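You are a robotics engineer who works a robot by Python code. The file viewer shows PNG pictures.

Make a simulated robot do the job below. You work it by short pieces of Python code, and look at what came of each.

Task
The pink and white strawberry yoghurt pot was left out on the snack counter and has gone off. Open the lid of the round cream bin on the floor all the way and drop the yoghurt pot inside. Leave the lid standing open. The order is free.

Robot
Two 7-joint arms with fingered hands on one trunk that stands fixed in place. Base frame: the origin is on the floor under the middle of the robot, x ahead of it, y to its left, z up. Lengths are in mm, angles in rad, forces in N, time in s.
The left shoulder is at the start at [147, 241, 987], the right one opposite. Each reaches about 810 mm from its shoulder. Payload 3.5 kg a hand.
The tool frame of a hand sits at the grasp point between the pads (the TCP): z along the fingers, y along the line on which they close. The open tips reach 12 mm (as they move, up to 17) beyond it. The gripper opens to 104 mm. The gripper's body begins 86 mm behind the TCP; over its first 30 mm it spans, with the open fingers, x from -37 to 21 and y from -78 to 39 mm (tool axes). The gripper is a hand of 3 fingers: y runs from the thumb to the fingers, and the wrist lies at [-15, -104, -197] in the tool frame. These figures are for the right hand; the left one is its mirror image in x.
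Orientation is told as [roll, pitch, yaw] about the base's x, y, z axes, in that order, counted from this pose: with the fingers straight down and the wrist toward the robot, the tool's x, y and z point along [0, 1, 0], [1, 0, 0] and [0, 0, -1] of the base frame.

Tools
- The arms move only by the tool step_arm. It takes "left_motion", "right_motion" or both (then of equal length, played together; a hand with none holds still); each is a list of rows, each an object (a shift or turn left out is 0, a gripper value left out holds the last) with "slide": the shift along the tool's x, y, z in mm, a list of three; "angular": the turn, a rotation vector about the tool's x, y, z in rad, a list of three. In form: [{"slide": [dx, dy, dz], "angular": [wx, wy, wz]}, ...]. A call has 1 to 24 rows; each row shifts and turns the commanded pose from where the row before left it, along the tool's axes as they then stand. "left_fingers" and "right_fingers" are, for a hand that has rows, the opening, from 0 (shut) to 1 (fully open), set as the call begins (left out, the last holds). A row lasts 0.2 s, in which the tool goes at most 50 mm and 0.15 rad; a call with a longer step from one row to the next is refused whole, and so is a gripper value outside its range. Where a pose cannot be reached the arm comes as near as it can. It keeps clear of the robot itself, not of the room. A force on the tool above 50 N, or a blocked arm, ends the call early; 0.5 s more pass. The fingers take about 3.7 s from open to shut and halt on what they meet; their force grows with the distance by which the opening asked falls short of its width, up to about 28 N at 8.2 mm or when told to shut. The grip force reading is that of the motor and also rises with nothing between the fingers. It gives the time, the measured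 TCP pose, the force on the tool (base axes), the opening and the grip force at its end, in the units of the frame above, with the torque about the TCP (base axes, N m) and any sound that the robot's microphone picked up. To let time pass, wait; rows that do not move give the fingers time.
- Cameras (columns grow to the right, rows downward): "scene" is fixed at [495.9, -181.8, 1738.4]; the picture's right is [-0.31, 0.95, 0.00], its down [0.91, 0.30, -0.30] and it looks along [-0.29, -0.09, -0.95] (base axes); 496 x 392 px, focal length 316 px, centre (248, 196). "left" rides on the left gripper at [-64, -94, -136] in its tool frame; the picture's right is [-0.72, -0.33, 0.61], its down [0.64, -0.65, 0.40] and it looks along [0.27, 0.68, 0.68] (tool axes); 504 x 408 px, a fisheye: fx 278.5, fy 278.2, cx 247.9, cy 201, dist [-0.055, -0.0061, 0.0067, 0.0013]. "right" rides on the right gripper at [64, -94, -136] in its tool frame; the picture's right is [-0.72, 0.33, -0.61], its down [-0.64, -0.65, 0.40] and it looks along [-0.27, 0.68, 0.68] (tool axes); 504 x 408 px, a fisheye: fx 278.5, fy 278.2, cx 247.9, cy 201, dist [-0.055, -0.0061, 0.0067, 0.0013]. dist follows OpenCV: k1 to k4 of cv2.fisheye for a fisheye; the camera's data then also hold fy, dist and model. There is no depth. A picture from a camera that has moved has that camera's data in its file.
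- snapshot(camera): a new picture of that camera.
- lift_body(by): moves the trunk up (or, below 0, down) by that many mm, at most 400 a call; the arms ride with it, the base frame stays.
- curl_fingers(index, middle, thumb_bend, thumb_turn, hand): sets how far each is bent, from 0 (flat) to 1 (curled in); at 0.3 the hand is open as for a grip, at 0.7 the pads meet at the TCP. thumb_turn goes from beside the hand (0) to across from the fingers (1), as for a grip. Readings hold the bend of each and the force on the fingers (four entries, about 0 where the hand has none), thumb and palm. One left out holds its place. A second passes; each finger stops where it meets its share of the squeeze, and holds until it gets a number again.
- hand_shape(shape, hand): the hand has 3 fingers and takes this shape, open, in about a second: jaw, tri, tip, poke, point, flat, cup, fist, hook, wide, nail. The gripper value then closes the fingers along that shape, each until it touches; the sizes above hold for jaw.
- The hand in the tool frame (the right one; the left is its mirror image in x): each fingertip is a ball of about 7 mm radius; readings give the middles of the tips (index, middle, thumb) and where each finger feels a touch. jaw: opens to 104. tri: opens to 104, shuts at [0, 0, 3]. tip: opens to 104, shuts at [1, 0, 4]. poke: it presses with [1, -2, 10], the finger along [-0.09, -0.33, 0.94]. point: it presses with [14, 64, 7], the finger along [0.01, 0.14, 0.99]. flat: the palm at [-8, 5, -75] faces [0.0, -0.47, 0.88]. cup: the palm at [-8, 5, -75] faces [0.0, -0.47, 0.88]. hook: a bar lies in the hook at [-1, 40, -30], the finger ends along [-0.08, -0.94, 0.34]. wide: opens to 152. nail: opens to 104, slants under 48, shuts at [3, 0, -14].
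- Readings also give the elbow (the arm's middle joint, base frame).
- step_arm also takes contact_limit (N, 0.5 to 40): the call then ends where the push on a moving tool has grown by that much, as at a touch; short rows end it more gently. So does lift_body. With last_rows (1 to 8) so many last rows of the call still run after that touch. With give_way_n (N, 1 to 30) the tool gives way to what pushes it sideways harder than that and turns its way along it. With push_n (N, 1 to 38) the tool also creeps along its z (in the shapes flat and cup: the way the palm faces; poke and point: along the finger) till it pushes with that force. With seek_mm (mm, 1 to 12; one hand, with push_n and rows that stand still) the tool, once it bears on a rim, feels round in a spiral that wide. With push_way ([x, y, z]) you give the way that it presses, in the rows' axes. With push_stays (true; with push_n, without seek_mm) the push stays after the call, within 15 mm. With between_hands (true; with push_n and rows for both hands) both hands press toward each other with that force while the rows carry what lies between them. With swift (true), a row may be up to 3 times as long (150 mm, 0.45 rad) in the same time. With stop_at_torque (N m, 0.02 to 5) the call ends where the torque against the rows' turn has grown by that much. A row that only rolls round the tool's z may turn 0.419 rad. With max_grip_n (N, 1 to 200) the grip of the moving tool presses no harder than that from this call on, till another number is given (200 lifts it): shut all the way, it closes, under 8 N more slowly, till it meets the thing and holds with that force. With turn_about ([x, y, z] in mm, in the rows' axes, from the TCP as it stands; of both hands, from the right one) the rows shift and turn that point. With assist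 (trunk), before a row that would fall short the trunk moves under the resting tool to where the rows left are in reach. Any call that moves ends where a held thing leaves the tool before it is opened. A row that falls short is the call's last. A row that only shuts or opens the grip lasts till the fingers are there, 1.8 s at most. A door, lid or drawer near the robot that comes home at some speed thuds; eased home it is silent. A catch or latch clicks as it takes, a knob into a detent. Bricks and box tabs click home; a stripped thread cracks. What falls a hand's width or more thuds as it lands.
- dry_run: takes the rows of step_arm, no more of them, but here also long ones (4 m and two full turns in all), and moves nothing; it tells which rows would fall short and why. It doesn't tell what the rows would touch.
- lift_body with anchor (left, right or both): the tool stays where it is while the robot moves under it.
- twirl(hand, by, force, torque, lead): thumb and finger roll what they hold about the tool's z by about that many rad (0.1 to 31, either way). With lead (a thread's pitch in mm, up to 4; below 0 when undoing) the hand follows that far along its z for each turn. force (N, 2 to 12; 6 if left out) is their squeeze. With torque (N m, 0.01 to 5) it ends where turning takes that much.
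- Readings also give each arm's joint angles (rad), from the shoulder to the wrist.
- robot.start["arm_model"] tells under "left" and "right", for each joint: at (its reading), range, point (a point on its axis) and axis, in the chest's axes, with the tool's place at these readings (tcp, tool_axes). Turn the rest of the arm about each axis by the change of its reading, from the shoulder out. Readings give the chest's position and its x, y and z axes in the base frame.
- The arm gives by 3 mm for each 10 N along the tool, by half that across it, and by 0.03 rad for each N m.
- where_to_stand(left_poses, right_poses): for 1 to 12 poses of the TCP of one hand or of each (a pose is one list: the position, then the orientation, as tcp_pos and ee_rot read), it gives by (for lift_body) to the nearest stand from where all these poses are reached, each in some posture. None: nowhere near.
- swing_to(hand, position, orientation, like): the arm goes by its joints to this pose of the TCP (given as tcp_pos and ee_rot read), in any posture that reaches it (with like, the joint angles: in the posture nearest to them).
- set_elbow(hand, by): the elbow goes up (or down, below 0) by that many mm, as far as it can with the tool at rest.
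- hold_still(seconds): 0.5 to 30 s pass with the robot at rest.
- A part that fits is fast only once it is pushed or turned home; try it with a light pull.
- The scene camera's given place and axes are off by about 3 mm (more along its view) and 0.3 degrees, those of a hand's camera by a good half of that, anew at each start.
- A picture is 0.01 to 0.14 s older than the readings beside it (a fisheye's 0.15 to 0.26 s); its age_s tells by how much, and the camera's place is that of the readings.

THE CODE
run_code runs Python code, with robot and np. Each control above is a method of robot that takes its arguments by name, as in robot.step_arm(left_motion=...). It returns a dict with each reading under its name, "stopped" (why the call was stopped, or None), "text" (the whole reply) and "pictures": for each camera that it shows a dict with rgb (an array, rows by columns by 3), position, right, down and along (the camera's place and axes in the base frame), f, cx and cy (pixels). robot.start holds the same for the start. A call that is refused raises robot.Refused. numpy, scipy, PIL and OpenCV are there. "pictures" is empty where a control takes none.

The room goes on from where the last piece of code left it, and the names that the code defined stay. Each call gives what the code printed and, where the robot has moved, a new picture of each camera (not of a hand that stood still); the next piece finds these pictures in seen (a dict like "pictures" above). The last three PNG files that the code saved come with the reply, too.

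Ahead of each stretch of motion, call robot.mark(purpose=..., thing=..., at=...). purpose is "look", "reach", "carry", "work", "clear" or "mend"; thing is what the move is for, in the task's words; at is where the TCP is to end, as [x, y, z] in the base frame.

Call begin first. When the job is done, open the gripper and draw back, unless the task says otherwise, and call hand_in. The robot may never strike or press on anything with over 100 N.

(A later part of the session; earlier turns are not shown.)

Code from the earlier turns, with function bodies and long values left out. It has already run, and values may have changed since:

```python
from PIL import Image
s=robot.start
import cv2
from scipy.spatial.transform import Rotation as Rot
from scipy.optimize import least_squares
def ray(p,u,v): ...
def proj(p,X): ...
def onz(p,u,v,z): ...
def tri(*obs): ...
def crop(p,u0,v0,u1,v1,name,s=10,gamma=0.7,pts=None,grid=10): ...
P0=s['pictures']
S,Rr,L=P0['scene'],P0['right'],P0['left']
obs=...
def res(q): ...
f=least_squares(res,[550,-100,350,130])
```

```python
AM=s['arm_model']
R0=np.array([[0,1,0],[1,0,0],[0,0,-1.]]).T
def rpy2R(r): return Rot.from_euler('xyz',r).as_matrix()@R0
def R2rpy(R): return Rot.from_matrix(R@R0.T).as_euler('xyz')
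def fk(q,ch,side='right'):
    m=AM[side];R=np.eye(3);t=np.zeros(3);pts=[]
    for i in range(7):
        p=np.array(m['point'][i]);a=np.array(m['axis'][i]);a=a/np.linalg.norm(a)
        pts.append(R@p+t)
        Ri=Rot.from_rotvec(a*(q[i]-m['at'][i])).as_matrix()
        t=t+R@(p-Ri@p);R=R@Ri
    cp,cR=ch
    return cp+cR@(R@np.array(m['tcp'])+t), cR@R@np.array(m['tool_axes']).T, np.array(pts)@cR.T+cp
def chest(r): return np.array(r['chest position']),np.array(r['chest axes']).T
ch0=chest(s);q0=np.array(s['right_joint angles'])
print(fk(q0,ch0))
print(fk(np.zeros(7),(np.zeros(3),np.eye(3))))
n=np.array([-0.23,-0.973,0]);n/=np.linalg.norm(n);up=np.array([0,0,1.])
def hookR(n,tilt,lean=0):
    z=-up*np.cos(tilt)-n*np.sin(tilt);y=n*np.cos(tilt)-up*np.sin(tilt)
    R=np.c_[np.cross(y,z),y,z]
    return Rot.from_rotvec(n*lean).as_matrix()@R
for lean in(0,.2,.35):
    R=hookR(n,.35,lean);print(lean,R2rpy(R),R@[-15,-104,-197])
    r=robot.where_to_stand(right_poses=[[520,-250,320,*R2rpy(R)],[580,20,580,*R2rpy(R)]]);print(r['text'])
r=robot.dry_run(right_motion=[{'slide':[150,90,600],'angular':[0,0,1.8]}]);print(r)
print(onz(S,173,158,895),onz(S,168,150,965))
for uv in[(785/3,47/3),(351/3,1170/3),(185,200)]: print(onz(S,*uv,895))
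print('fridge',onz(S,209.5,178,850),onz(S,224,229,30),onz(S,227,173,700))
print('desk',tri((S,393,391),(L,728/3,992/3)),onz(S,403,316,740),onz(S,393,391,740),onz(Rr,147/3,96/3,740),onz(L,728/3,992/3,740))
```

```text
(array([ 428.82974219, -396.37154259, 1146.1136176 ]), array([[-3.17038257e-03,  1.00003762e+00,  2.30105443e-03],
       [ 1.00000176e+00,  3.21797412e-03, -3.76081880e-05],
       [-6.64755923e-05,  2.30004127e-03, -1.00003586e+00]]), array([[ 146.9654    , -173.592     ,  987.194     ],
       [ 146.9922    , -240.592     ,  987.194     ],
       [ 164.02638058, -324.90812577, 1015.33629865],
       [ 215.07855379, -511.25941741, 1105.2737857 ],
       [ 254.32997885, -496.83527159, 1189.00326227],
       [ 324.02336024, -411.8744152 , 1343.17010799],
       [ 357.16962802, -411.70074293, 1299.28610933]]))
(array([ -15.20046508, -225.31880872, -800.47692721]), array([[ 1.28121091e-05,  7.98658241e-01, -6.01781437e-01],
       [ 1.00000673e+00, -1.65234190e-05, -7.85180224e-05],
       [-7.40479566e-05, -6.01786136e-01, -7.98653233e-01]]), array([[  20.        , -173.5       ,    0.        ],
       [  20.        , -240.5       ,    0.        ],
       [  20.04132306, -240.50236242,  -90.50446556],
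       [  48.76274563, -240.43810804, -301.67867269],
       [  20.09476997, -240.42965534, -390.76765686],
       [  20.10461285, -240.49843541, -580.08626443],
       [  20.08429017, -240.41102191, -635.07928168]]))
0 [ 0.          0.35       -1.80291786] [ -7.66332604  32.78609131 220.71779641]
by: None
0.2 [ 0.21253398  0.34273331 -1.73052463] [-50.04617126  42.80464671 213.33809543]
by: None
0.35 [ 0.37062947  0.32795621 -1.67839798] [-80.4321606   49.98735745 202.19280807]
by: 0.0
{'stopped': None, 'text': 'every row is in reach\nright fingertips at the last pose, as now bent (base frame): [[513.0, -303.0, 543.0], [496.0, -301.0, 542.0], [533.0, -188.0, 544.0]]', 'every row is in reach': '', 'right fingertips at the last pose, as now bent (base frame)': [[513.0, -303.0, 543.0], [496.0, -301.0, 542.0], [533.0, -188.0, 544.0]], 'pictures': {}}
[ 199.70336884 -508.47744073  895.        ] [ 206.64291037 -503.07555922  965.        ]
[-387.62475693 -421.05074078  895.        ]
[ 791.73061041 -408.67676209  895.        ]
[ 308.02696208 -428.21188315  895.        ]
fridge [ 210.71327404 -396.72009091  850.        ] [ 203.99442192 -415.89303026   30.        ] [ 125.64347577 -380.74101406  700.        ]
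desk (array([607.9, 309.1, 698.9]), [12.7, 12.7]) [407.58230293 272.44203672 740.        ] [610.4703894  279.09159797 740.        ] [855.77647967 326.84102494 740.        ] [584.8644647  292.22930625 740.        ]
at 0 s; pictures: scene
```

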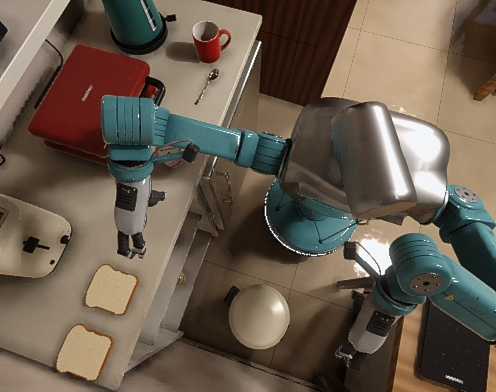

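```python
rng=np.array(AM['right']['range'])
def ik(p,R,ch,qi,w=0.3,elb=None):
    def f(q):
        P,Q,pts=fk(q,ch)
        r=[*(P-p),*(Rot.from_matrix(Q@R.T).as_rotvec()*300),*((q-qi)*w)]
        if elb is not None: r+= [0.1*(pts[3][elb[0]]-elb[1])]
        return r
    o=least_squares(f,np.clip(qi,rng[:,0]+.01,rng[:,1]-.01),bounds=(rng[:,0],rng[:,1]))
    P,Q,pts=fk(o.x,ch)
    return o.x,np.linalg.norm(o.fun[:6]),pts
np.set_printoptions(precision=2,suppress=True,linewidth=170)
qn=np.array([0.7,0.1,0,0.9,0,0,0.])
for lean in(0.15,.25,.35):
  R=hookR(n,.35,lean)
  for p in([505,-270,480],[520,-240,340],[535,-170,520],[580,20,600]):
    for qi in (qn,qn+[0,0,0,0,1.5,-.6,-1.5],qn+[0,0,0,0,-1.5,.6,1.5]):
        q,e,pts=ik(np.array(p),R,ch0,qi,elb=(1,-280))
        print(lean,p,q,round(e,1),pts[3],pts[5])
```

```text
0.15 [505, -270, 480] [ 0.41  0.15 -0.18  1.67 -0.18 -1.68  1.98] 0.0 [ 190.14 -279.92  689.81] [ 465.35 -229.39  696.4 ]
0.15 [505, -270, 480] [ 0.4   0.05 -0.08  1.68  2.86  1.66 -1.26] 0.2 [ 186.48 -252.34  686.95] [ 465.25 -229.07  696.31]
0.15 [505, -270, 480] [ 0.41  0.15 -0.18  1.67 -0.18 -1.68  1.98] 0.0 [ 190.14 -279.92  689.81] [ 465.35 -229.39  696.4 ]
0.15 [520, -240, 340] [ 0.67  0.19 -0.62  0.91  0.01 -1.17  2.37] 0.0 [ 259.7  -279.8   708.62] [ 480.38 -199.37  556.4 ]
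0.15 [520, -240, 340] [ 0.6   0.03 -0.23  0.91  2.86  1.15 -0.98] 0.2 [ 243.56 -241.46  699.93] [ 480.1  -199.3   556.36]
0.15 [520, -240, 340] [ 0.67  0.19 -0.62  0.91  0.01 -1.17  2.37] 0.0 [ 259.68 -279.77  708.61] [ 480.38 -199.37  556.4 ]
0.15 [535, -170, 520] [ 0.67  0.18 -0.59  1.61  0.   -1.88  2.35] 0.0 [ 260.97 -279.86  709.15] [ 495.38 -129.37  736.4 ]
0.15 [535, -170, 520] [ 0.57 -0.01 -0.36  1.61  2.86  1.84 -1.04] 0.4 [ 235.48 -226.77  697.67] [ 494.99 -129.26  736.3 ]
0.15 [535, -170, 520] [ 0.67  0.18 -0.59  1.61  0.   -1.88  2.35] 0.0 [ 260.97 -279.85  709.14] [ 495.38 -129.37  736.4 ]
0.15 [580, 20, 600] [ 1.45 -0.08 -1.46  1.12  0.89 -1.76  3.  ] 1.3 [ 413.15 -187.88  852.2 ] [539.86  59.13 816.62]
0.15 [580, 20, 600] [ 0.97 -0.38 -0.56  1.12  2.86  1.95 -0.74] 1.4 [ 322.69 -113.07  775.73] [539.38  59.4  816.25]
0.15 [580, 20, 600] [ 1.45 -0.08 -1.46  1.12  0.89 -1.76  3.  ] 1.3 [ 413.15 -187.88  852.19] [539.86  59.13 816.62]
0.25 [505, -270, 480] [ 0.35  0.15 -0.19  1.73 -0.23 -1.59  2.03] 0.0 [ 170.24 -279.92  687.6 ] [ 444.57 -224.47  690.54]
0.25 [505, -270, 480] [ 0.34  0.09 -0.14  1.73  2.86  1.57 -1.17] 0.2 [ 167.5  -264.45  685.77] [ 444.45 -224.18  690.43]
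0.25 [505, -270, 480] [ 0.35  0.15 -0.19  1.73 -0.23 -1.59  2.03] 0.0 [ 170.24 -279.92  687.6 ] [ 444.57 -224.47  690.54]
0.25 [520, -240, 340] [ 0.6   0.18 -0.59  0.98 -0.11 -1.12  2.44] 0.0 [ 239.83 -279.81  701.39] [ 459.6  -194.45  550.54]
0.25 [520, -240, 340] [ 0.54  0.08 -0.35  0.98  2.86  1.1  -0.84] 0.2 [ 227.49 -254.48  695.35] [ 459.31 -194.36  550.48]
0.25 [520, -240, 340] [ 0.6   0.18 -0.59  0.98 -0.11 -1.12  2.44] 0.0 [ 239.82 -279.8   701.38] [ 459.6  -194.45  550.54]
0.25 [535, -170, 520] [ 0.61  0.18 -0.6   1.67 -0.1  -1.82  2.37] 0.0 [ 243.5  -279.86  702.61] [ 474.59 -124.46  730.54]
0.25 [535, -170, 520] [ 0.53  0.05 -0.44  1.67  2.86  1.79 -0.94] 0.3 [ 223.18 -242.59  693.88] [ 474.22 -124.33  730.41]
0.25 [535, -170, 520] [ 0.61  0.18 -0.6   1.67 -0.1  -1.82  2.37] 0.0 [ 243.49 -279.86  702.61] [ 474.59 -124.46  730.54]
0.25 [580, 20, 600] [ 1.34 -0.08 -1.34  1.19  0.63 -1.84  3.  ] 1.3 [ 397.7  -187.6   825.39] [519.25  64.09 810.72]
0.25 [580, 20, 600] [ 0.93 -0.34 -0.66  1.19  2.86  1.93 -0.67] 1.4 [ 315.76 -123.14  764.55] [518.53  64.28 810.33]
0.25 [580, 20, 600] [ 1.34 -0.08 -1.34  1.19  0.63 -1.84  3.  ] 1.3 [ 397.7  -187.6   825.39] [519.25  64.09 810.72]
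0.35 [505, -270, 480] [ 0.28  0.15 -0.21  1.77 -0.29 -1.49  2.09] 0.0 [ 151.14 -279.91  686.73] [ 424.45 -219.72  682.57]
0.35 [505, -270, 480] [ 0.28  0.15 -0.21  1.77  2.85  1.49 -1.06] 0.0 [ 151.1  -279.93  686.73] [ 424.38 -219.56  682.49]
0.35 [505, -270, 480] [ 0.28  0.15 -0.21  1.77 -0.29 -1.49  2.09] 0.0 [ 151.15 -279.92  686.73] [ 424.45 -219.71  682.57]
0.35 [520, -240, 340] [ 0.54  0.18 -0.59  1.02 -0.23 -1.06  2.54] 0.0 [ 223.94 -279.81  696.7 ] [ 439.48 -189.69  542.57]
0.35 [520, -240, 340] [ 0.52  0.15 -0.52  1.02  2.86  1.05 -0.65] 0.1 [ 219.34 -272.26  694.61] [ 439.28 -189.6   542.49]
0.35 [520, -240, 340] [ 0.54  0.18 -0.59  1.02 -0.23 -1.06  2.54] 0.0 [ 223.93 -279.8   696.7 ] [ 439.48 -189.69  542.57]
0.35 [535, -170, 520] [ 0.55  0.19 -0.61  1.72 -0.2  -1.75  2.41] 0.0 [ 226.34 -279.86  697.36] [ 454.48 -119.7   722.57]
0.35 [535, -170, 520] [ 0.51  0.12 -0.53  1.72  2.86  1.73 -0.82] 0.2 [ 215.27 -262.29  692.73] [ 454.21 -119.59  722.44]
0.35 [535, -170, 520] [ 0.55  0.19 -0.61  1.72 -0.2  -1.75  2.41] 0.0 [ 226.33 -279.86  697.35] [ 454.48 -119.7   722.57]
0.35 [580, 20, 600] [ 1.25 -0.09 -1.29  1.25  0.43 -1.88  3.  ] 1.3 [ 383.41 -185.96  805.63] [499.19  68.84 802.75]
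0.35 [580, 20, 600] [ 0.91 -0.29 -0.77  1.26  2.86  1.91 -0.58] 1.4 [ 311.59 -134.21  756.03] [498.41  69.   802.32]
0.35 [580, 20, 600] [ 1.25 -0.09 -1.29  1.25  0.43 -1.88  3.  ] 1.3 [ 383.41 -185.96  805.63] [499.18  68.84 802.75]
at 0 s; pictures: none, as the robot has not moved
```

```python
Rh=hookR(n,.42,.5);print(R2rpy(Rh),Rh@[-15,-104,-197],Rh@[64,-94,-136])
def path(qa,qb,ch,N=12):
    for t in np.linspace(0,1,N+1):
        P,Q,pts=fk(qa+(qb-qa)*t,ch)
        print(round(t,2),'tcp',P.round(),'elb',pts[3].round(),'wr',pts[5].round(),'knuck',(P+Q@[0,74,-20]).round(),'cam',(P+Q@[64,-94,-136]).round())
for p in ([490,-270,560],[500,-250,750]):
    q,e,pts=ik(np.array(p),Rh,ch0,qn,elb=(1,-280));print(q,e)
    path(q0,q,ch0)
```

```text
[ 0.54  0.37 -1.59] [-113.16   41.78  187.88] [-14.18  34.56 173.3 ]
[ 0.14  0.14 -0.14  2.13 -0.3  -1.52  2.01] 0.0014970485239404832
0.0 tcp [ 429. -396. 1146.] elb [ 215. -511. 1105.] wr [ 324. -412. 1343.] knuck [ 503. -396. 1166.] cam [ 334. -333. 1282.]
0.08 tcp [ 485. -376. 1121.] elb [ 255. -498. 1105.] wr [ 381. -369. 1318.] knuck [ 559. -382. 1141.] cam [ 399. -295. 1253.]
0.17 tcp [ 538. -349. 1085.] elb [ 295. -484. 1090.] wr [ 431. -329. 1280.] knuck [ 611. -360. 1107.] cam [ 456. -258. 1213.]
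0.25 tcp [ 583. -316. 1040.] elb [ 333. -468. 1062.] wr [ 471. -294. 1232.] knuck [ 655. -331. 1064.] cam [ 501. -223. 1167.]
0.33 tcp [ 619. -280.  989.] elb [ 363. -450. 1021.] wr [ 500. -263. 1178.] knuck [ 688. -299. 1014.] cam [ 535. -191. 1117.]
0.42 tcp [ 642. -242.  934.] elb [ 382. -432.  970.] wr [ 517. -238. 1120.] knuck [ 710. -267.  960.] cam [ 558. -162. 1068.]
0.5 tcp [ 654. -209.  879.] elb [ 385. -412.  912.] wr [ 524. -220. 1061.] knuck [ 719. -241.  902.] cam [ 571. -141. 1020.]
0.58 tcp [ 655. -183.  825.] elb [ 373. -391.  853.] wr [ 522. -208. 1003.] knuck [ 716. -225.  844.] cam [ 577. -129.  975.]
0.67 tcp [ 647. -170.  772.] elb [ 344. -370.  797.] wr [ 510. -202.  947.] knuck [ 701. -223.  784.] cam [ 577. -128.  930.]
0.75 tcp [ 630. -172.  720.] elb [ 300. -348.  749.] wr [ 491. -201.  892.] knuck [ 674. -235.  722.] cam [ 570. -140.  883.]
0.83 tcp [ 601. -190.  665.] elb [ 243. -326.  713.] wr [ 463. -206.  840.] knuck [ 630. -261.  659.] cam [ 553. -164.  834.]
0.92 tcp [ 556. -224.  610.] elb [ 178. -303.  692.] wr [ 425. -216.  791.] knuck [ 565. -299.  599.] cam [ 523. -196.  782.]
1.0 tcp [ 490. -270.  560.] elb [ 108. -280.  689.] wr [ 377. -228.  748.] knuck [ 478. -345.  550.] cam [ 476. -235.  733.]
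[ 0.56 -0.36  0.02  2.47 -0.76 -2.01  1.26] 2.974869509396676
0.0 tcp [ 429. -396. 1146.] elb [ 215. -511. 1105.] wr [ 324. -412. 1343.] knuck [ 503. -396. 1166.] cam [ 334. -333. 1282.]
0.08 tcp [ 478. -370. 1136.] elb [ 257. -492. 1116.] wr [ 366. -346. 1329.] knuck [ 551. -370. 1159.] cam [ 383. -279. 1256.]
0.17 tcp [ 524. -333. 1121.] elb [ 303. -468. 1112.] wr [ 400. -286. 1301.] knuck [ 596. -331. 1149.] cam [ 423. -228. 1222.]
0.25 tcp [ 564. -286. 1100.] elb [ 348. -441. 1093.] wr [ 423. -234. 1265.] knuck [ 632. -281. 1133.] cam [ 451. -179. 1185.]
0.33 tcp [ 593. -235. 1074.] elb [ 387. -411. 1059.] wr [ 435. -193. 1226.] knuck [ 658. -228. 1115.] cam [ 468. -135. 1151.]
0.42 tcp [ 610. -185. 1048.] elb [ 415. -379. 1013.] wr [ 438. -163. 1189.] knuck [ 671. -180. 1095.] cam [ 475.  -97. 1123.]
0.5 tcp [ 617. -144. 1024.] elb [ 430. -346.  959.] wr [ 435. -146. 1155.] knuck [ 674. -147. 1075.] cam [ 477.  -70. 1103.]
0.58 tcp [ 618. -119. 1001.] elb [ 429. -311.  901.] wr [ 431. -140. 1123.] knuck [ 673. -135. 1052.] cam [ 478.  -57. 1090.]
0.67 tcp [ 617. -114.  975.] elb [ 412. -275.  845.] wr [ 427. -143. 1092.] knuck [ 669. -148. 1020.] cam [ 483.  -60. 1078.]
0.75 tcp [ 612. -130.  940.] elb [ 381. -239.  795.] wr [ 423. -154. 1058.] knuck [ 659. -181.  972.] cam [ 492.  -81. 1061.]
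0.83 tcp [ 598. -163.  889.] elb [ 338. -203.  755.] wr [ 417. -171. 1021.] knuck [ 633. -229.  904.] cam [ 502. -117. 1031.]
0.92 tcp [ 564. -206.  822.] elb [ 286. -168.  728.] wr [ 406. -189.  979.] knuck [ 579. -281.  821.] cam [ 503. -164.  983.]
1.0 tcp [ 501. -251.  748.] elb [ 229. -134.  716.] wr [ 386. -208.  935.] knuck [ 489. -326.  738.] cam [ 485. -215.  921.]
at 0 s; pictures: none, as the robot has not moved
```

```python
from scipy.optimize import minimize
def dcounter(X):
    X=np.atleast_2d(X);dy=X[:,1]+410;dz=X[:,2]-905
    return np.where((dy<0)&(dz<0),np.maximum(dy,dz),np.hypot(np.maximum(dy,0),np.maximum(dz,0)))
HP=np.array([[0,74,-20],[0,60,10],[0,-66,8],[64,-94,-136],[0,0,-90],[-15,-60,-150]])
PL,QL,ptsL=fk(np.array(s['left_joint angles']),ch0,'left');LH=np.r_[PL+(HP*[-1,1,1])@QL.T,ptsL[4:]]
def clear(qa,qb,ch,N=10):
    c=[];Ps=[]
    for t in np.linspace(0,1,N+1):
        P,Q,pts=fk(qa+(qb-qa)*t,ch);H=P+HP@Q.T
        A=np.r_[pts[3:],[(pts[2]+pts[3])/2],H]
        c.append([dcounter(A).min(),785-A[:,0].max(),np.linalg.norm(A[:,None]-LH[None],axis=2).min()]);Ps.append(P)
    return np.min(c,0),np.linalg.norm(np.diff(Ps,axis=0),axis=1).sum()
pB=np.array([500,-280,520.]);qB,e,_=ik(pB,Rh,ch0,qn,elb=(1,-265));print(qB)
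def cost(q):
    c1,l1=clear(q0,q,ch0,6);c2,l2=clear(q,qB,ch0,8);c=np.minimum(c1,c2)
    return l1+l2+60*(np.linalg.norm(q-q0)+np.linalg.norm(q-qB))+(np.maximum([115,90,140]-c,0)**2).sum()+1e4*(np.maximum(rng[:,0]+.08-q,0)**2).sum()
o=minimize(cost,(q0+qB)/2-[0,.4,0,0,0,0,0],method='BFGS',options={'maxiter':25,'eps':1e-4});qA=o.x;print(qA,clear(q0,qA,ch0),clear(qA,qB,ch0))
path(q0,qA,ch0,6);path(qA,qB,ch0,6)
```

```text
[ 0.14  0.09 -0.07  1.98 -0.31 -1.36  1.97]
[ 1.45  0.24 -1.29  1.98  0.6  -1.93  0.25] (array([ 78.16, 128.69, 133.68]), np.float64(608.126424382807)) (array([ 54.99, 156.44, 149.49]), np.float64(412.4921201037906))
0.0 tcp [ 429. -396. 1146.] elb [ 215. -511. 1105.] wr [ 324. -412. 1343.] knuck [ 503. -396. 1166.] cam [ 334. -333. 1282.]
0.17 tcp [ 494. -369. 1099.] elb [ 271. -486. 1114.] wr [ 411. -335. 1304.] knuck [ 569. -362. 1110.] cam [ 411. -274. 1223.]
0.33 tcp [ 547. -330. 1035.] elb [ 330. -455. 1098.] wr [ 476. -258. 1235.] knuck [ 622. -313. 1037.] cam [ 462. -218. 1143.]
0.5 tcp [ 582. -278.  958.] elb [ 382. -418. 1058.] wr [ 510. -186. 1149.] knuck [ 652. -248.  950.] cam [ 485. -165. 1054.]
0.67 tcp [ 590. -212.  873.] elb [ 418. -377.  998.] wr [ 510. -120. 1061.] knuck [ 653. -170.  859.] cam [ 477. -113.  966.]
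0.83 tcp [ 570. -138.  793.] elb [ 430. -332.  927.] wr [481. -63. 984.] knuck [621. -84. 776.] cam [442. -64. 892.]
1.0 tcp [522. -59. 730.] elb [ 416. -285.  854.] wr [431. -16. 930.] knuck [561.   5. 715.] cam [388. -17. 839.]
0.0 tcp [522. -59. 730.] elb [ 416. -285.  854.] wr [431. -16. 930.] knuck [561.   5. 715.] cam [388. -17. 839.]
0.17 tcp [522. -21. 711.] elb [ 385. -280.  803.] wr [440. -31. 919.] knuck [582.  26. 718.] cam [405.  17. 838.]
0.33 tcp [536.  -9. 695.] elb [ 343. -275.  759.] wr [451. -56. 896.] knuck [609.   6. 710.] cam [440.  26. 840.]
0.5 tcp [556. -30. 669.] elb [ 293. -272.  723.] wr [458. -92. 861.] knuck [628. -52. 679.] cam [484.  -0. 829.]
0.67 tcp [568. -86. 628.] elb [ 236. -269.  699.] wr [ 453. -135.  814.] knuck [ 622. -140.  626.] cam [519. -61. 796.]
0.83 tcp [ 553. -173.  573.] elb [ 173. -267.  686.] wr [ 431. -185.  760.] knuck [ 576. -245.  563.] cam [ 523. -147.  746.]
1.0 tcp [ 500. -280.  520.] elb [ 109. -265.  688.] wr [ 387. -238.  708.] knuck [ 488. -355.  510.] cam [ 486. -245.  693.]
at 0 s; pictures: none, as the robot has not moved
```

```python
m=AM['right'];AX=np.array(m['axis']);AX/=np.linalg.norm(AX,axis=1)[:,None];PT=np.array(m['point']);AT=np.array(m['at'])
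def fkv(Q,ch):
    N=len(Q);R=np.tile(np.eye(3),(N,1,1));t=np.zeros((N,3));pts=[]
    for i in range(7):
        pts.append(R@PT[i]+t)
        Ri=Rot.from_rotvec(np.outer(Q[:,i]-AT[i],AX[i])).as_matrix()
        t=t+np.einsum('nij,nj->ni',R,PT[i]-Ri@PT[i]);R=R@Ri
    cp,cR=ch
    return cp+(R@np.array(m['tcp'])+t)@cR.T,cR@R@np.array(m['tool_axes']).T,np.stack(pts,1)@cR.T+cp
def ev(qs,ch,N=14):
    Q=np.concatenate([np.linspace(a,b,N) for a,b in zip(qs[:-1],qs[1:])])
    P,R,pts=fkv(Q,ch);H=P[:,None]+np.einsum('nij,kj->nki',R,HP)
    A=np.concatenate([pts[:,3:],(pts[:,2:3]+pts[:,3:4])/2,H],1).reshape(-1,3)
    rot=np.sum((Rot.from_matrix(R[1:])*Rot.from_matrix(R[:-1]).inv()).magnitude())
    return np.array([dcounter(A).min(),785-A[:,0].max(),np.linalg.norm(A[:,None]-LH[None],axis=2).min()]),np.linalg.norm(np.diff(P,axis=0),axis=1).sum(),rot
def cost(q):
    c,l,rot=ev([q0,q,qB],ch0)
    return l+100*rot+60*(np.linalg.norm(q-q0)+np.linalg.norm(q-qB))+(np.maximum([105,80,140]-c,0)**2).sum()+1e4*(np.maximum(rng[:,0]+.08-q,0)**2).sum()
from scipy.optimize import differential_evolution
o=differential_evolution(cost,[(0.5,2.8),(-.3,1),(-1.8,.3),(1.2,2.4),(-.5,2),(-1.93,-.8),(0,2.5)],maxiter=60,popsize=12,seed=1,polish=False);qA=o.x
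print(qA,o.fun,ev([q0,qA,qB],ch0))
path(q0,qA,ch0,6);path(qA,qB,ch0,6)
```

```text
[ 1.68  0.48 -1.09  1.52  1.08 -1.88  1.05] 3912.020345182704 (array([ 54.99,  92.65, 161.74]), np.float64(914.5518759448511), np.float64(2.3440880529431096))
0.0 tcp [ 429. -396. 1146.] elb [ 215. -511. 1105.] wr [ 324. -412. 1343.] knuck [ 503. -396. 1166.] cam [ 334. -333. 1282.]
0.17 tcp [ 483. -372. 1119.] elb [ 259. -493. 1112.] wr [ 394. -371. 1324.] knuck [ 558. -376. 1133.] cam [ 405. -295. 1259.]
0.33 tcp [ 534. -340. 1077.] elb [ 305. -472. 1103.] wr [ 460. -329. 1287.] knuck [ 610. -348. 1086.] cam [ 470. -256. 1219.]
0.5 tcp [ 576. -303. 1020.] elb [ 349. -447. 1079.] wr [ 517. -286. 1235.] knuck [ 652. -313. 1024.] cam [ 524. -214. 1164.]
0.67 tcp [ 605. -261.  951.] elb [ 386. -419. 1040.] wr [ 561. -243. 1169.] knuck [ 681. -273.  950.] cam [ 565. -172. 1098.]
0.83 tcp [ 617. -214.  874.] elb [ 411. -389.  989.] wr [ 589. -201. 1095.] knuck [ 692. -228.  867.] cam [ 590. -128. 1026.]
1.0 tcp [ 610. -164.  793.] elb [ 421. -357.  931.] wr [ 600. -161. 1017.] knuck [ 684. -180.  780.] cam [598. -84. 951.]
0.0 tcp [ 610. -164.  793.] elb [ 421. -357.  931.] wr [ 600. -161. 1017.] knuck [ 684. -180.  780.] cam [598. -84. 951.]
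0.17 tcp [ 616. -122.  738.] elb [ 405. -341.  864.] wr [ 583. -147.  958.] knuck [ 688. -147.  729.] cam [599. -64. 904.]
0.33 tcp [617. -97. 692.] elb [ 371. -325.  801.] wr [ 561. -147.  903.] knuck [ 683. -134.  683.] cam [597. -61. 865.]
0.5 tcp [614. -98. 651.] elb [ 321. -310.  749.] wr [ 532. -157.  851.] knuck [ 669. -150.  639.] cam [592. -80. 826.]
0.67 tcp [ 601. -130.  607.] elb [ 258. -295.  710.] wr [ 496. -177.  799.] knuck [ 637. -196.  591.] cam [ 578. -121.  783.]
0.83 tcp [ 566. -193.  561.] elb [ 185. -280.  689.] wr [ 448. -205.  750.] knuck [ 579. -267.  544.] cam [ 544. -179.  736.]
1.0 tcp [ 500. -280.  520.] elb [ 109. -265.  688.] wr [ 387. -238.  708.] knuck [ 488. -355.  510.] cam [ 486. -245.  693.]
at 0 s; pictures: none, as the robot has not moved
```

```python
def ev(qs,ch,N=14):
    Q=np.concatenate([np.linspace(a,b,N) for a,b in zip(qs[:-1],qs[1:])])
    P,R,pts=fkv(Q,ch);H=P[:,None]+np.einsum('nij,kj->nki',R,HP)
    E=np.concatenate([pts[:,3:],(pts[:,2:3]+pts[:,3:4])/2],1).reshape(-1,3);H=H.reshape(-1,3);A=np.r_[E,H]
    rot=np.sum((Rot.from_matrix(R[1:])*Rot.from_matrix(R[:-1]).inv()).magnitude())
    return np.array([dcounter(E).min(),dcounter(H).min(),785-A[:,0].max(),np.linalg.norm(A[:,None]-LH[None],axis=2).min()]),np.linalg.norm(np.diff(P,axis=0),axis=1).sum(),rot
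def cost(q):
    c,l,rot=ev([q0,q,qB],ch0)
    return l+100*rot+60*(np.linalg.norm(q-q0)+np.linalg.norm(q-qB))+(np.maximum([105,50,80,140]-c,0)**2).sum()+1e4*(np.maximum(rng[:,0]+.08-q,0)**2).sum()
o=differential_evolution(cost,[(0.5,2.8),(-.3,1),(-1.8,.3),(1.2,2.4),(-.5,2),(-1.93,-.8),(0,2.5)],maxiter=80,popsize=12,seed=1,polish=False,tol=1e-4);qA=o.x
print(qA,o.fun,ev([q0,qA,qB],ch0))
path(q0,qA,ch0,6);path(qA,qB,ch0,6);print(R2rpy(fk(qA,ch0)[1]))
```

```text
[ 1.63  0.23 -0.6   1.2   1.18 -1.92  1.05] 1539.0098089659377 (array([105.55,  54.99,  80.49, 145.73]), np.float64(1007.5646950314102), np.float64(2.538730447764103))
0.0 tcp [ 429. -396. 1146.] elb [ 215. -511. 1105.] wr [ 324. -412. 1343.] knuck [ 503. -396. 1166.] cam [ 334. -333. 1282.]
0.17 tcp [ 482. -357. 1143.] elb [ 265. -486. 1120.] wr [ 385. -369. 1344.] knuck [ 557. -359. 1160.] cam [ 395. -290. 1282.]
0.33 tcp [ 535. -307. 1121.] elb [ 319. -455. 1114.] wr [ 449. -327. 1326.] knuck [ 611. -311. 1134.] cam [ 457. -246. 1267.]
0.5 tcp [ 581. -251. 1079.] elb [ 370. -420. 1087.] wr [ 511. -287. 1289.] knuck [ 657. -256. 1086.] cam [ 515. -201. 1236.]
0.67 tcp [ 614. -192. 1022.] elb [ 410. -380. 1042.] wr [ 568. -251. 1233.] knuck [ 690. -198. 1019.] cam [ 568. -160. 1190.]
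0.83 tcp [ 630. -132.  953.] elb [ 434. -338.  984.] wr [ 616. -217. 1159.] knuck [ 704. -140.  936.] cam [ 613. -121. 1129.]
1.0 tcp [627. -73. 877.] elb [ 438. -294.  920.] wr [ 649. -186. 1069.] knuck [696. -82. 844.] cam [ 647.  -87. 1052.]
0.0 tcp [627. -73. 877.] elb [ 438. -294.  920.] wr [ 649. -186. 1069.] knuck [696. -82. 844.] cam [ 647.  -87. 1052.]
0.17 tcp [641. -69. 791.] elb [ 414. -289.  852.] wr [ 635. -182.  984.] knuck [705. -95. 758.] cam [659. -85. 967.]
0.33 tcp [643. -77. 713.] elb [ 374. -284.  791.] wr [ 608. -184.  907.] knuck [ 698. -120.  681.] cam [655. -97. 889.]
0.5 tcp [ 632. -103.  644.] elb [ 320. -279.  741.] wr [ 567. -192.  839.] knuck [ 673. -160.  613.] cam [ 637. -122.  820.]
0.67 tcp [ 606. -147.  586.] elb [ 255. -274.  706.] wr [ 515. -204.  782.] knuck [ 630. -215.  558.] cam [ 602. -158.  763.]
0.83 tcp [ 562. -208.  542.] elb [ 183. -270.  688.] wr [ 454. -220.  738.] knuck [ 568. -282.  521.] cam [ 551. -201.  719.]
1.0 tcp [ 500. -280.  520.] elb [ 109. -265.  688.] wr [ 387. -238.  708.] knuck [ 488. -355.  510.] cam [ 486. -245.  693.]
[0.53 0.68 0.01]
at 0 s; pictures: none, as the robot has not moved
```

```python
def show(r,keys=('t','stopped','right_tcp_pos','right_ee_rot','right_contact_force','right_moment','right_gripper_width','right_finger forces','right_fingertips','right_joint angles','right_elbow','chest position')):
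    print({k:r.get(k) for k in keys})
    ex={k:v for k,v in r.items() if k not in s and k!='pictures'}
    if ex: print('   EXTRA',ex)
robot.mark(purpose='reach',thing='lid of the round cream bin',at=pB.tolist())
PA,RA,_=fk(qA,ch0)
r=robot.swing_to(hand='right',position=PA.tolist(),orientation=R2rpy(RA).tolist(),like=qA.tolist());show(r)
VA=robot.snapshot(camera='right')['pictures']['right'];SA=robot.snapshot(camera='scene')['pictures']['scene']
if r['stopped'] is None and np.abs(np.array(r['right_joint angles'])-qA).max()<.2:
    r=robot.swing_to(hand='right',position=pB.tolist(),orientation=R2rpy(Rh).tolist(),like=qB.tolist());show(r)
Image.fromarray(VA['rgb']).resize((1008,816),Image.LANCZOS).save('a.png')
crop(SA,130,90,230,190,'b.png')
```

```text
{'t': 2.9, 'stopped': None, 'right_tcp_pos': [626.6, -73.6, 875.8], 'right_ee_rot': [0.536, 0.675, 0.012], 'right_contact_force': [0.4, 0.3, -0.6], 'right_moment': [-0.01, -0.02, 0.02], 'right_gripper_width': 103.5, 'right_finger forces': [0.0, 0.0, 0.0, 0.1, 0.0, 0.0], 'right_fingertips': [[5.9, 59.0, 2.9], [-11.3, 59.7, 3.9], [0.1, -59.4, 1.4]], 'right_joint angles': [1.644, 0.255, -0.648, 1.203, 1.229, -1.888, 1.063], 'right_elbow': [436.7, -298.8, 922.8], 'chest position': [128.0, -0.2, 994.4]}
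{'t': 6.0, 'stopped': None, 'right_tcp_pos': [501.2, -278.9, 520.8], 'right_ee_rot': [0.542, 0.367, -1.589], 'right_contact_force': [0.6, 0.0, 0.8], 'right_moment': [0.01, 0.01, -0.02], 'right_gripper_width': 103.5, 'right_finger forces': [0.0, 0.0, 0.1, 0.0, 0.0, 0.0], 'right_fingertips': [[5.9, 59.0, 2.9], [-11.3, 59.7, 3.9], [0.1, -59.4, 1.4]], 'right_joint angles': [0.14, 0.044, -0.038, 1.981, -0.326, -1.344, 1.92], 'right_elbow': [110.5, -256.2, 683.4], 'chest position': [128.4, -0.2, 993.8]}
at 6 s; pictures: scene, right, a.png, b.png
```

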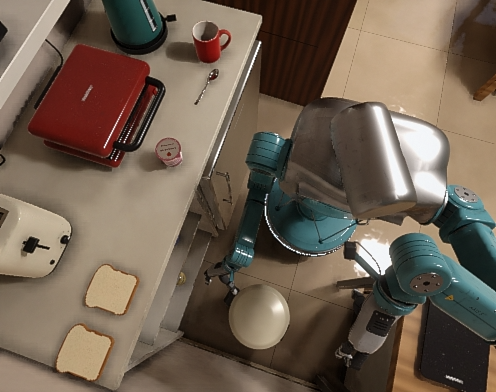

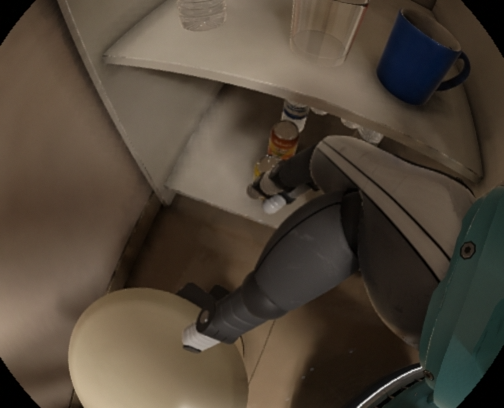

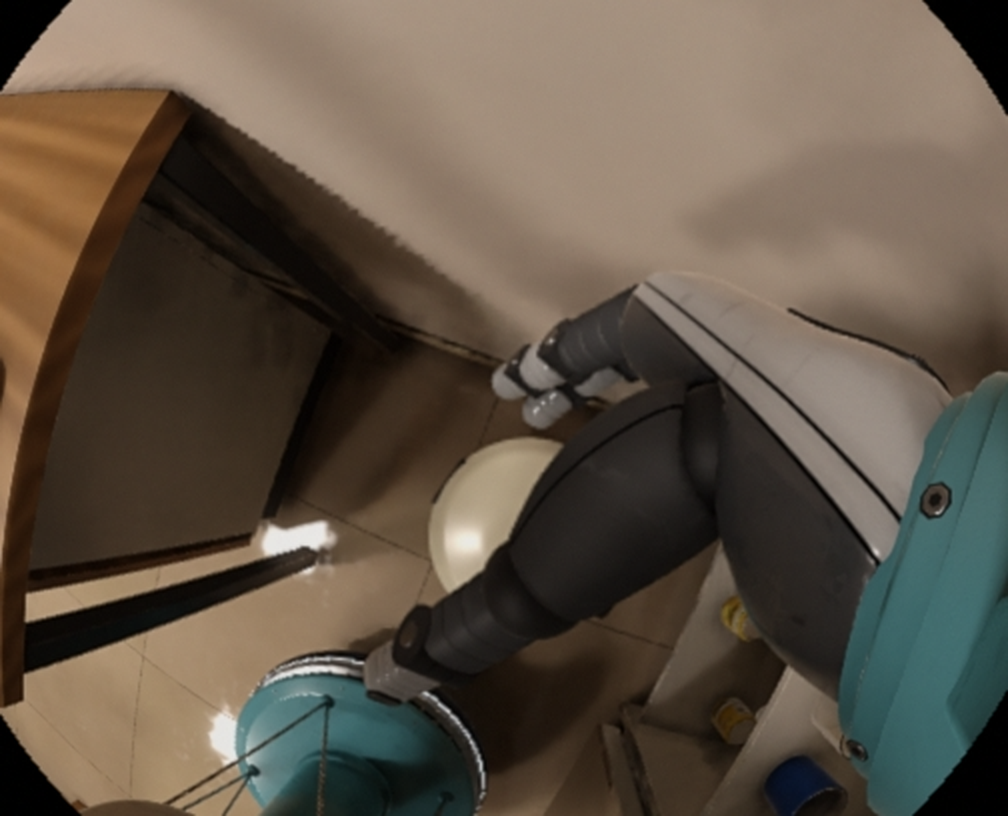

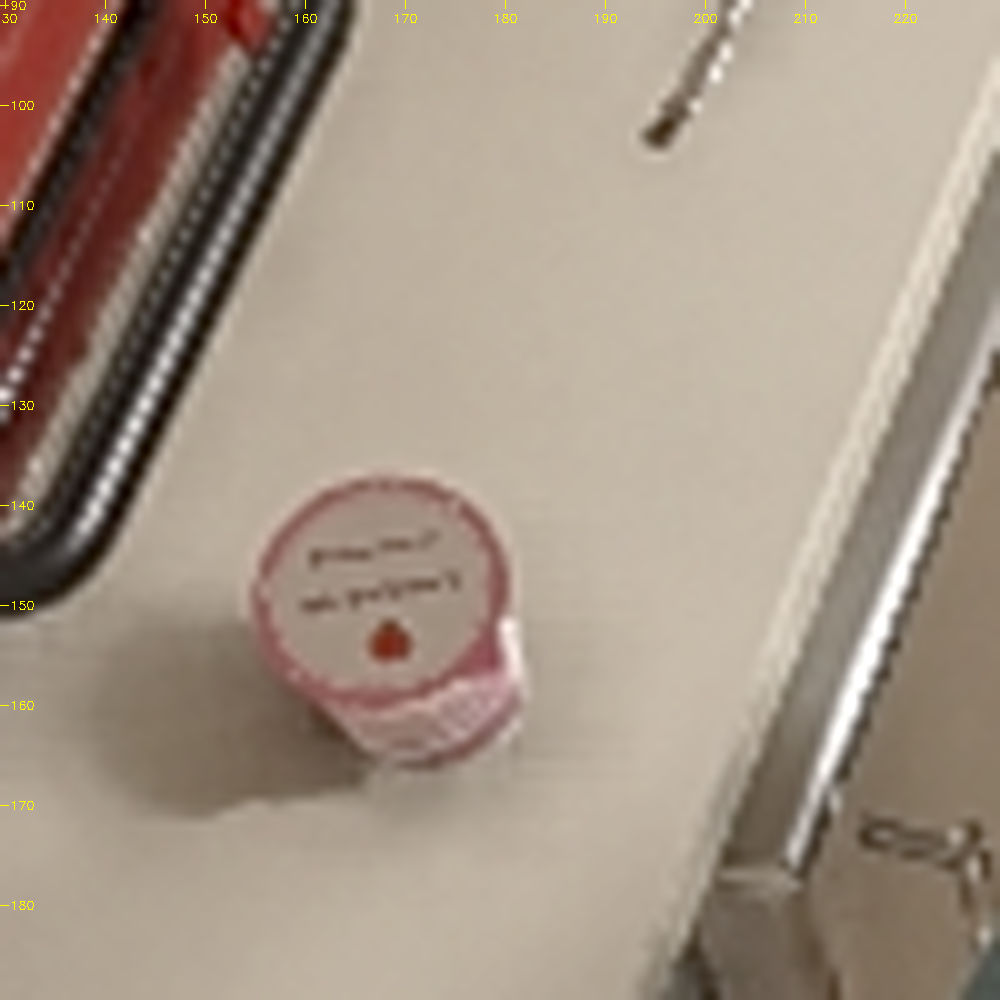

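```python
VB=seen['right'];SB=seen['scene']
r=robot.hand_shape(shape='hook',hand='right');show(r);print(r['right_bend'])
VB2=robot.snapshot(camera='right')['pictures']['right']
LB=robot.snapshot(camera='left')['pictures']['left']
crop(VB,55,265,265,408,'a.png',s=6)
crop(VA,200,205,320,320,'b.png',s=8)
crop(LB,375,180,504,330,'c.png',s=8)
```

```text
{'t': 7.6, 'stopped': None, 'right_tcp_pos': [501.5, -278.4, 520.8], 'right_ee_rot': [0.538, 0.367, -1.586], 'right_contact_force': [-0.4, -0.1, -0.6], 'right_moment': [0.03, -0.01, -0.02], 'right_gripper_width': 40.1, 'right_finger forces': [0.1, 0.1, 0.1, 0.0, 0.1, 0.0], 'right_fingertips': [[8.3, 33.7, -16.2], [-10.0, 38.1, -10.3], [46.9, 49.7, -43.0]], 'right_joint angles': [0.141, 0.045, -0.04, 1.979, -0.326, -1.346, 1.918], 'right_elbow': [110.5, -256.2, 683.4], 'chest position': [128.4, -0.2, 993.8]}
[0.58, 0.51, 0.76, 0.14]
at 8 s; pictures: scene, right, a.png, b.png, c.png
```

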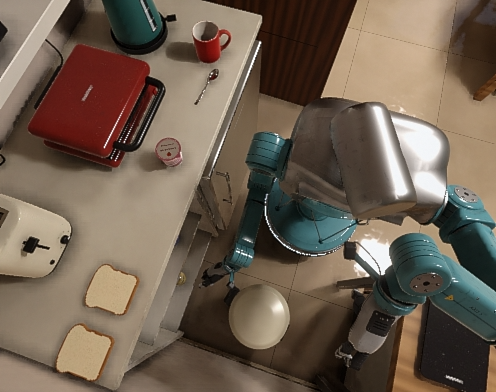

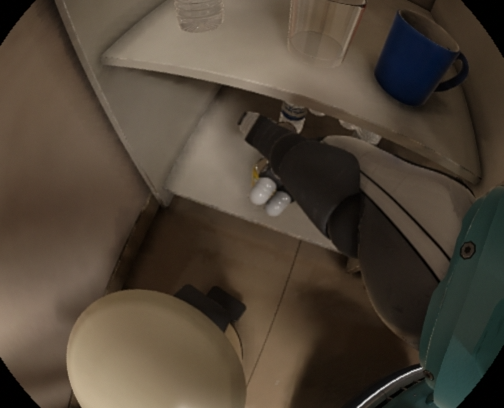

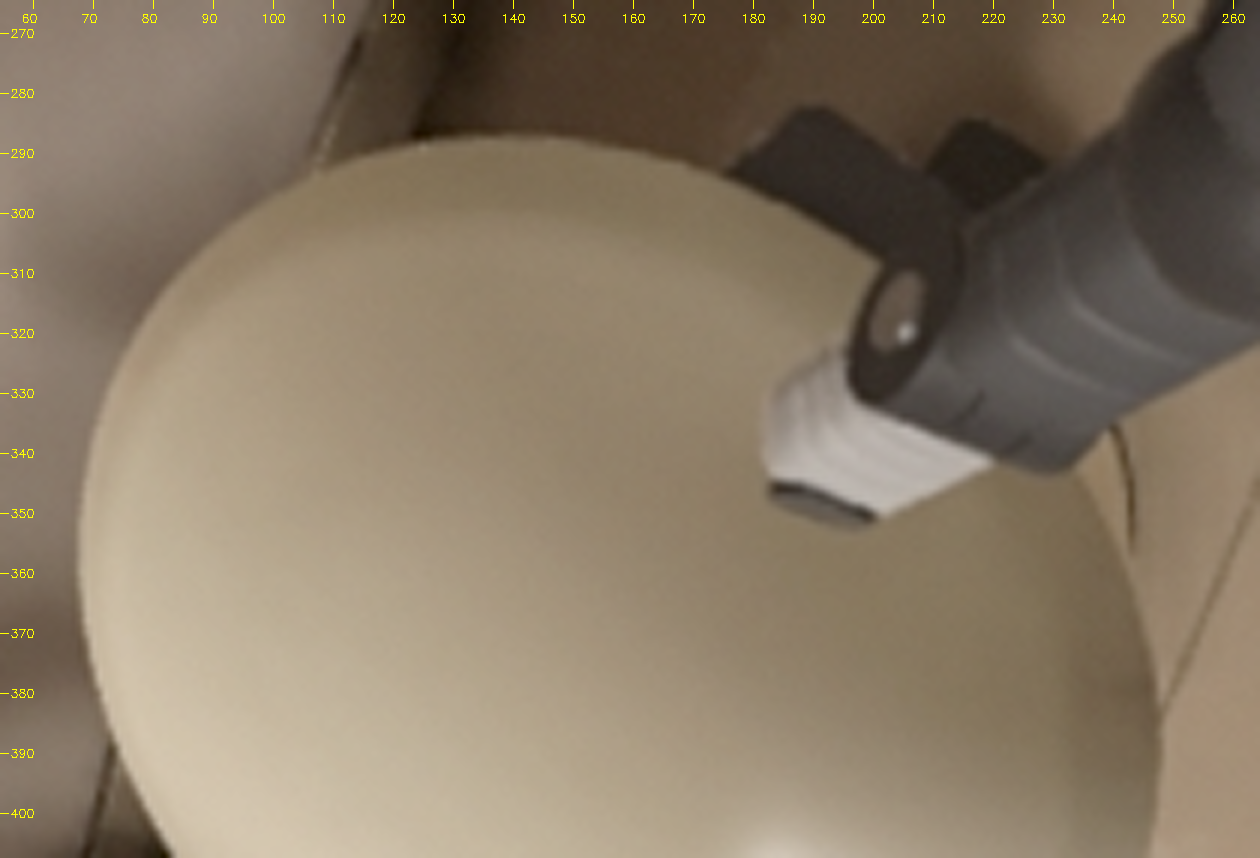

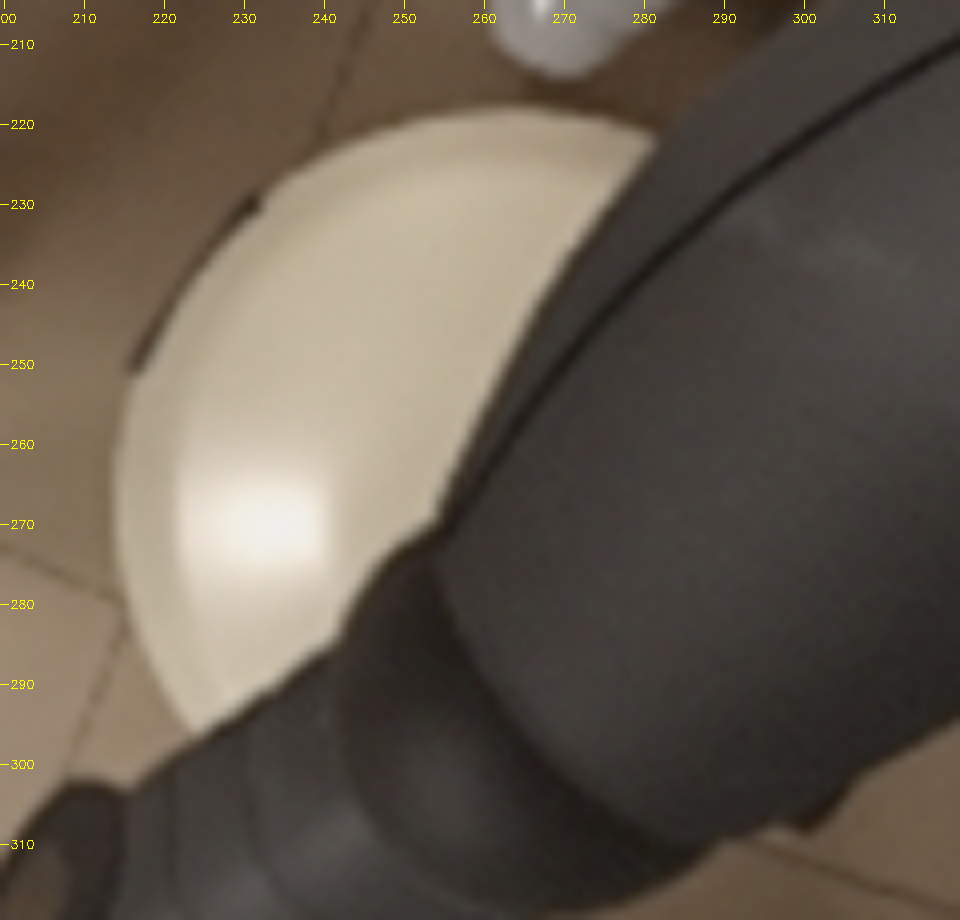

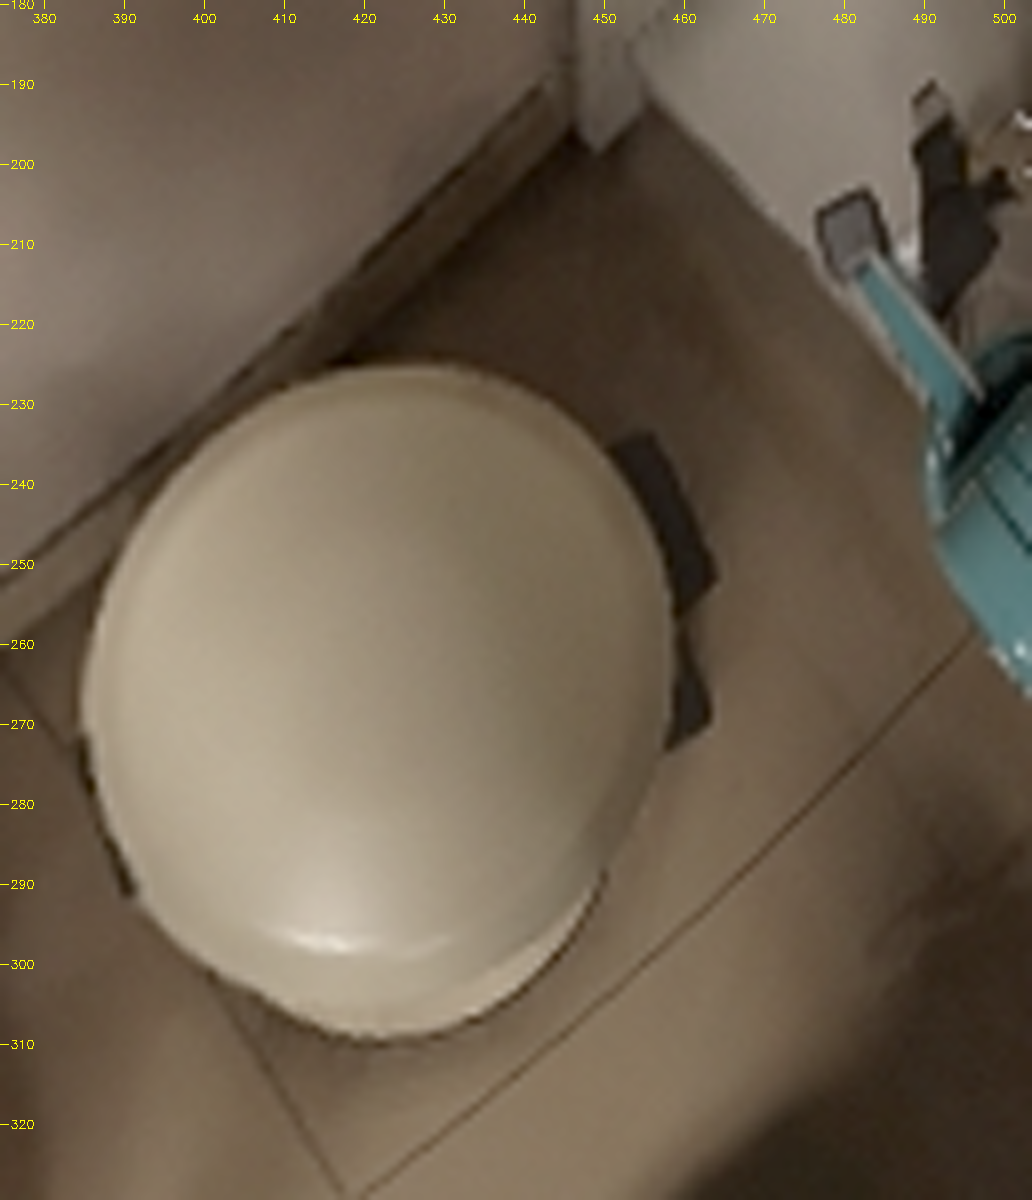

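```python
from scipy.ndimage import map_coordinates
def circ(c,R,a): return np.c_[c[0]+R*np.cos(a),c[1]+R*np.sin(a),np.full(len(a),c[2])]
def edges(p,c,R,angs,w=12):
    g=p['rgb'].astype(float).mean(2);out=[]
    for a in angs:
        rr=np.linspace(R-w,R+w,97)
        uv=proj(p,np.c_[c[0]+rr*np.cos(a),c[1]+rr*np.sin(a),np.full(97,c[2])])
        if uv[:,1].max()>g.shape[0]-2: continue
        v=map_coordinates(g,[uv[:,1],uv[:,0]],order=3);d=-np.gradient(v);i=d.argmax()
        if 4<i<92 and v[:10].mean()-v[-10:].mean()>15: out.append(uv[i])
    return np.array(out)
def adj(p,rv):
    # rotate camera about own axes
    M=np.c_[p['right'],p['down'],p['along']]@Rot.from_rotvec(rv).as_matrix()
    q=dict(p);q['right'],q['down'],q['along']=M.T;return q
views={'S':(S,0),'L':(L,1),'R0':(Rr,2),'VA':(VA,2),'VB':(VB,2)}
ob={'S':obs['scene'],'L':obs['left'],'R0':obs['right'],'VA':[(213.7,264),(262,217.5),(281,222),(224,296),(240,223.3)],'VB':[(67.5,355),(138,286.8),(175,293.5),(248,388),(83,407),(90,304),(236,346)]}
def fit(views,ob):
    def res(q):
        r=[]
        for k,(p,ci) in views.items():
            pp=adj(p,q[4+3*ci:7+3*ci]/1000)
            for u,v in ob[k]:
                X=onz(pp,u,v,q[2]);r.append((np.hypot(X[0]-q[0],X[1]-q[1])-q[3])/np.linalg.norm(X-p['position'])*300/.4*np.sqrt(8/len(ob[k])))
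        return np.r_[r,q[4:]/3.5]
    return least_squares(res,[550,-100,350,130]+[0]*9)
f=fit(views,ob);print(f.x,f.cost)
views['VB2']=(VB2,2)
A=np.radians(np.arange(0,360,6.))
def rngs(*rs): return np.radians(np.concatenate([np.arange(a,b,5.) for a,b in rs]))
angs={'S':rngs((-80,55),(100,230)),'L':rngs((-80,55),(100,120)),'R0':rngs((-70,55),(100,130)),'VA':rngs((-5,55),(100,140)),'VB2':rngs((-170,-135),(-80,40))}
del views['VB']
ob={k:edges(adj(views[k][0],f.x[4+3*views[k][1]:7+3*views[k][1]]/1000),f.x[:3],f.x[3],angs[k]) for k in views}
print({k:len(v) for k,v in ob.items()})
f=fit(views,ob);print(f.x,f.cost);FX=f.x
crop(adj(VB2,FX[10:13]/1000),150,265,265,365,'a.png',s=10,pts=circ(FX[:3],FX[3],A),gamma=.55)
tips=np.array(r['right_tcp_pos'])+np.array(r['right_fingertips'])@rpy2R(r['right_ee_rot']).T;print(tips)
crop(VB2,220,100,340,230,'b.png',s=8,pts=tips)
```

```text
[ 560.12 -109.39  351.46  127.82   -5.04    2.83   -0.9    -3.89   -0.12    2.99   -6.53    3.04   -3.14] 34.45772450151278
{'S': 45, 'L': 31, 'R0': 31, 'VA': 18, 'VB2': 23}
[ 561.16 -107.79  354.73  126.45   -6.33    4.04   -1.31   -1.88   -3.45    2.38   -4.14    3.22   -1.51] 15.758060398632894
[[ 499.75 -316.35  525.66]
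 [ 487.08 -315.08  510.6 ]
 [ 518.7  -346.93  559.87]]
at 8 s; pictures: a.png, b.png
```

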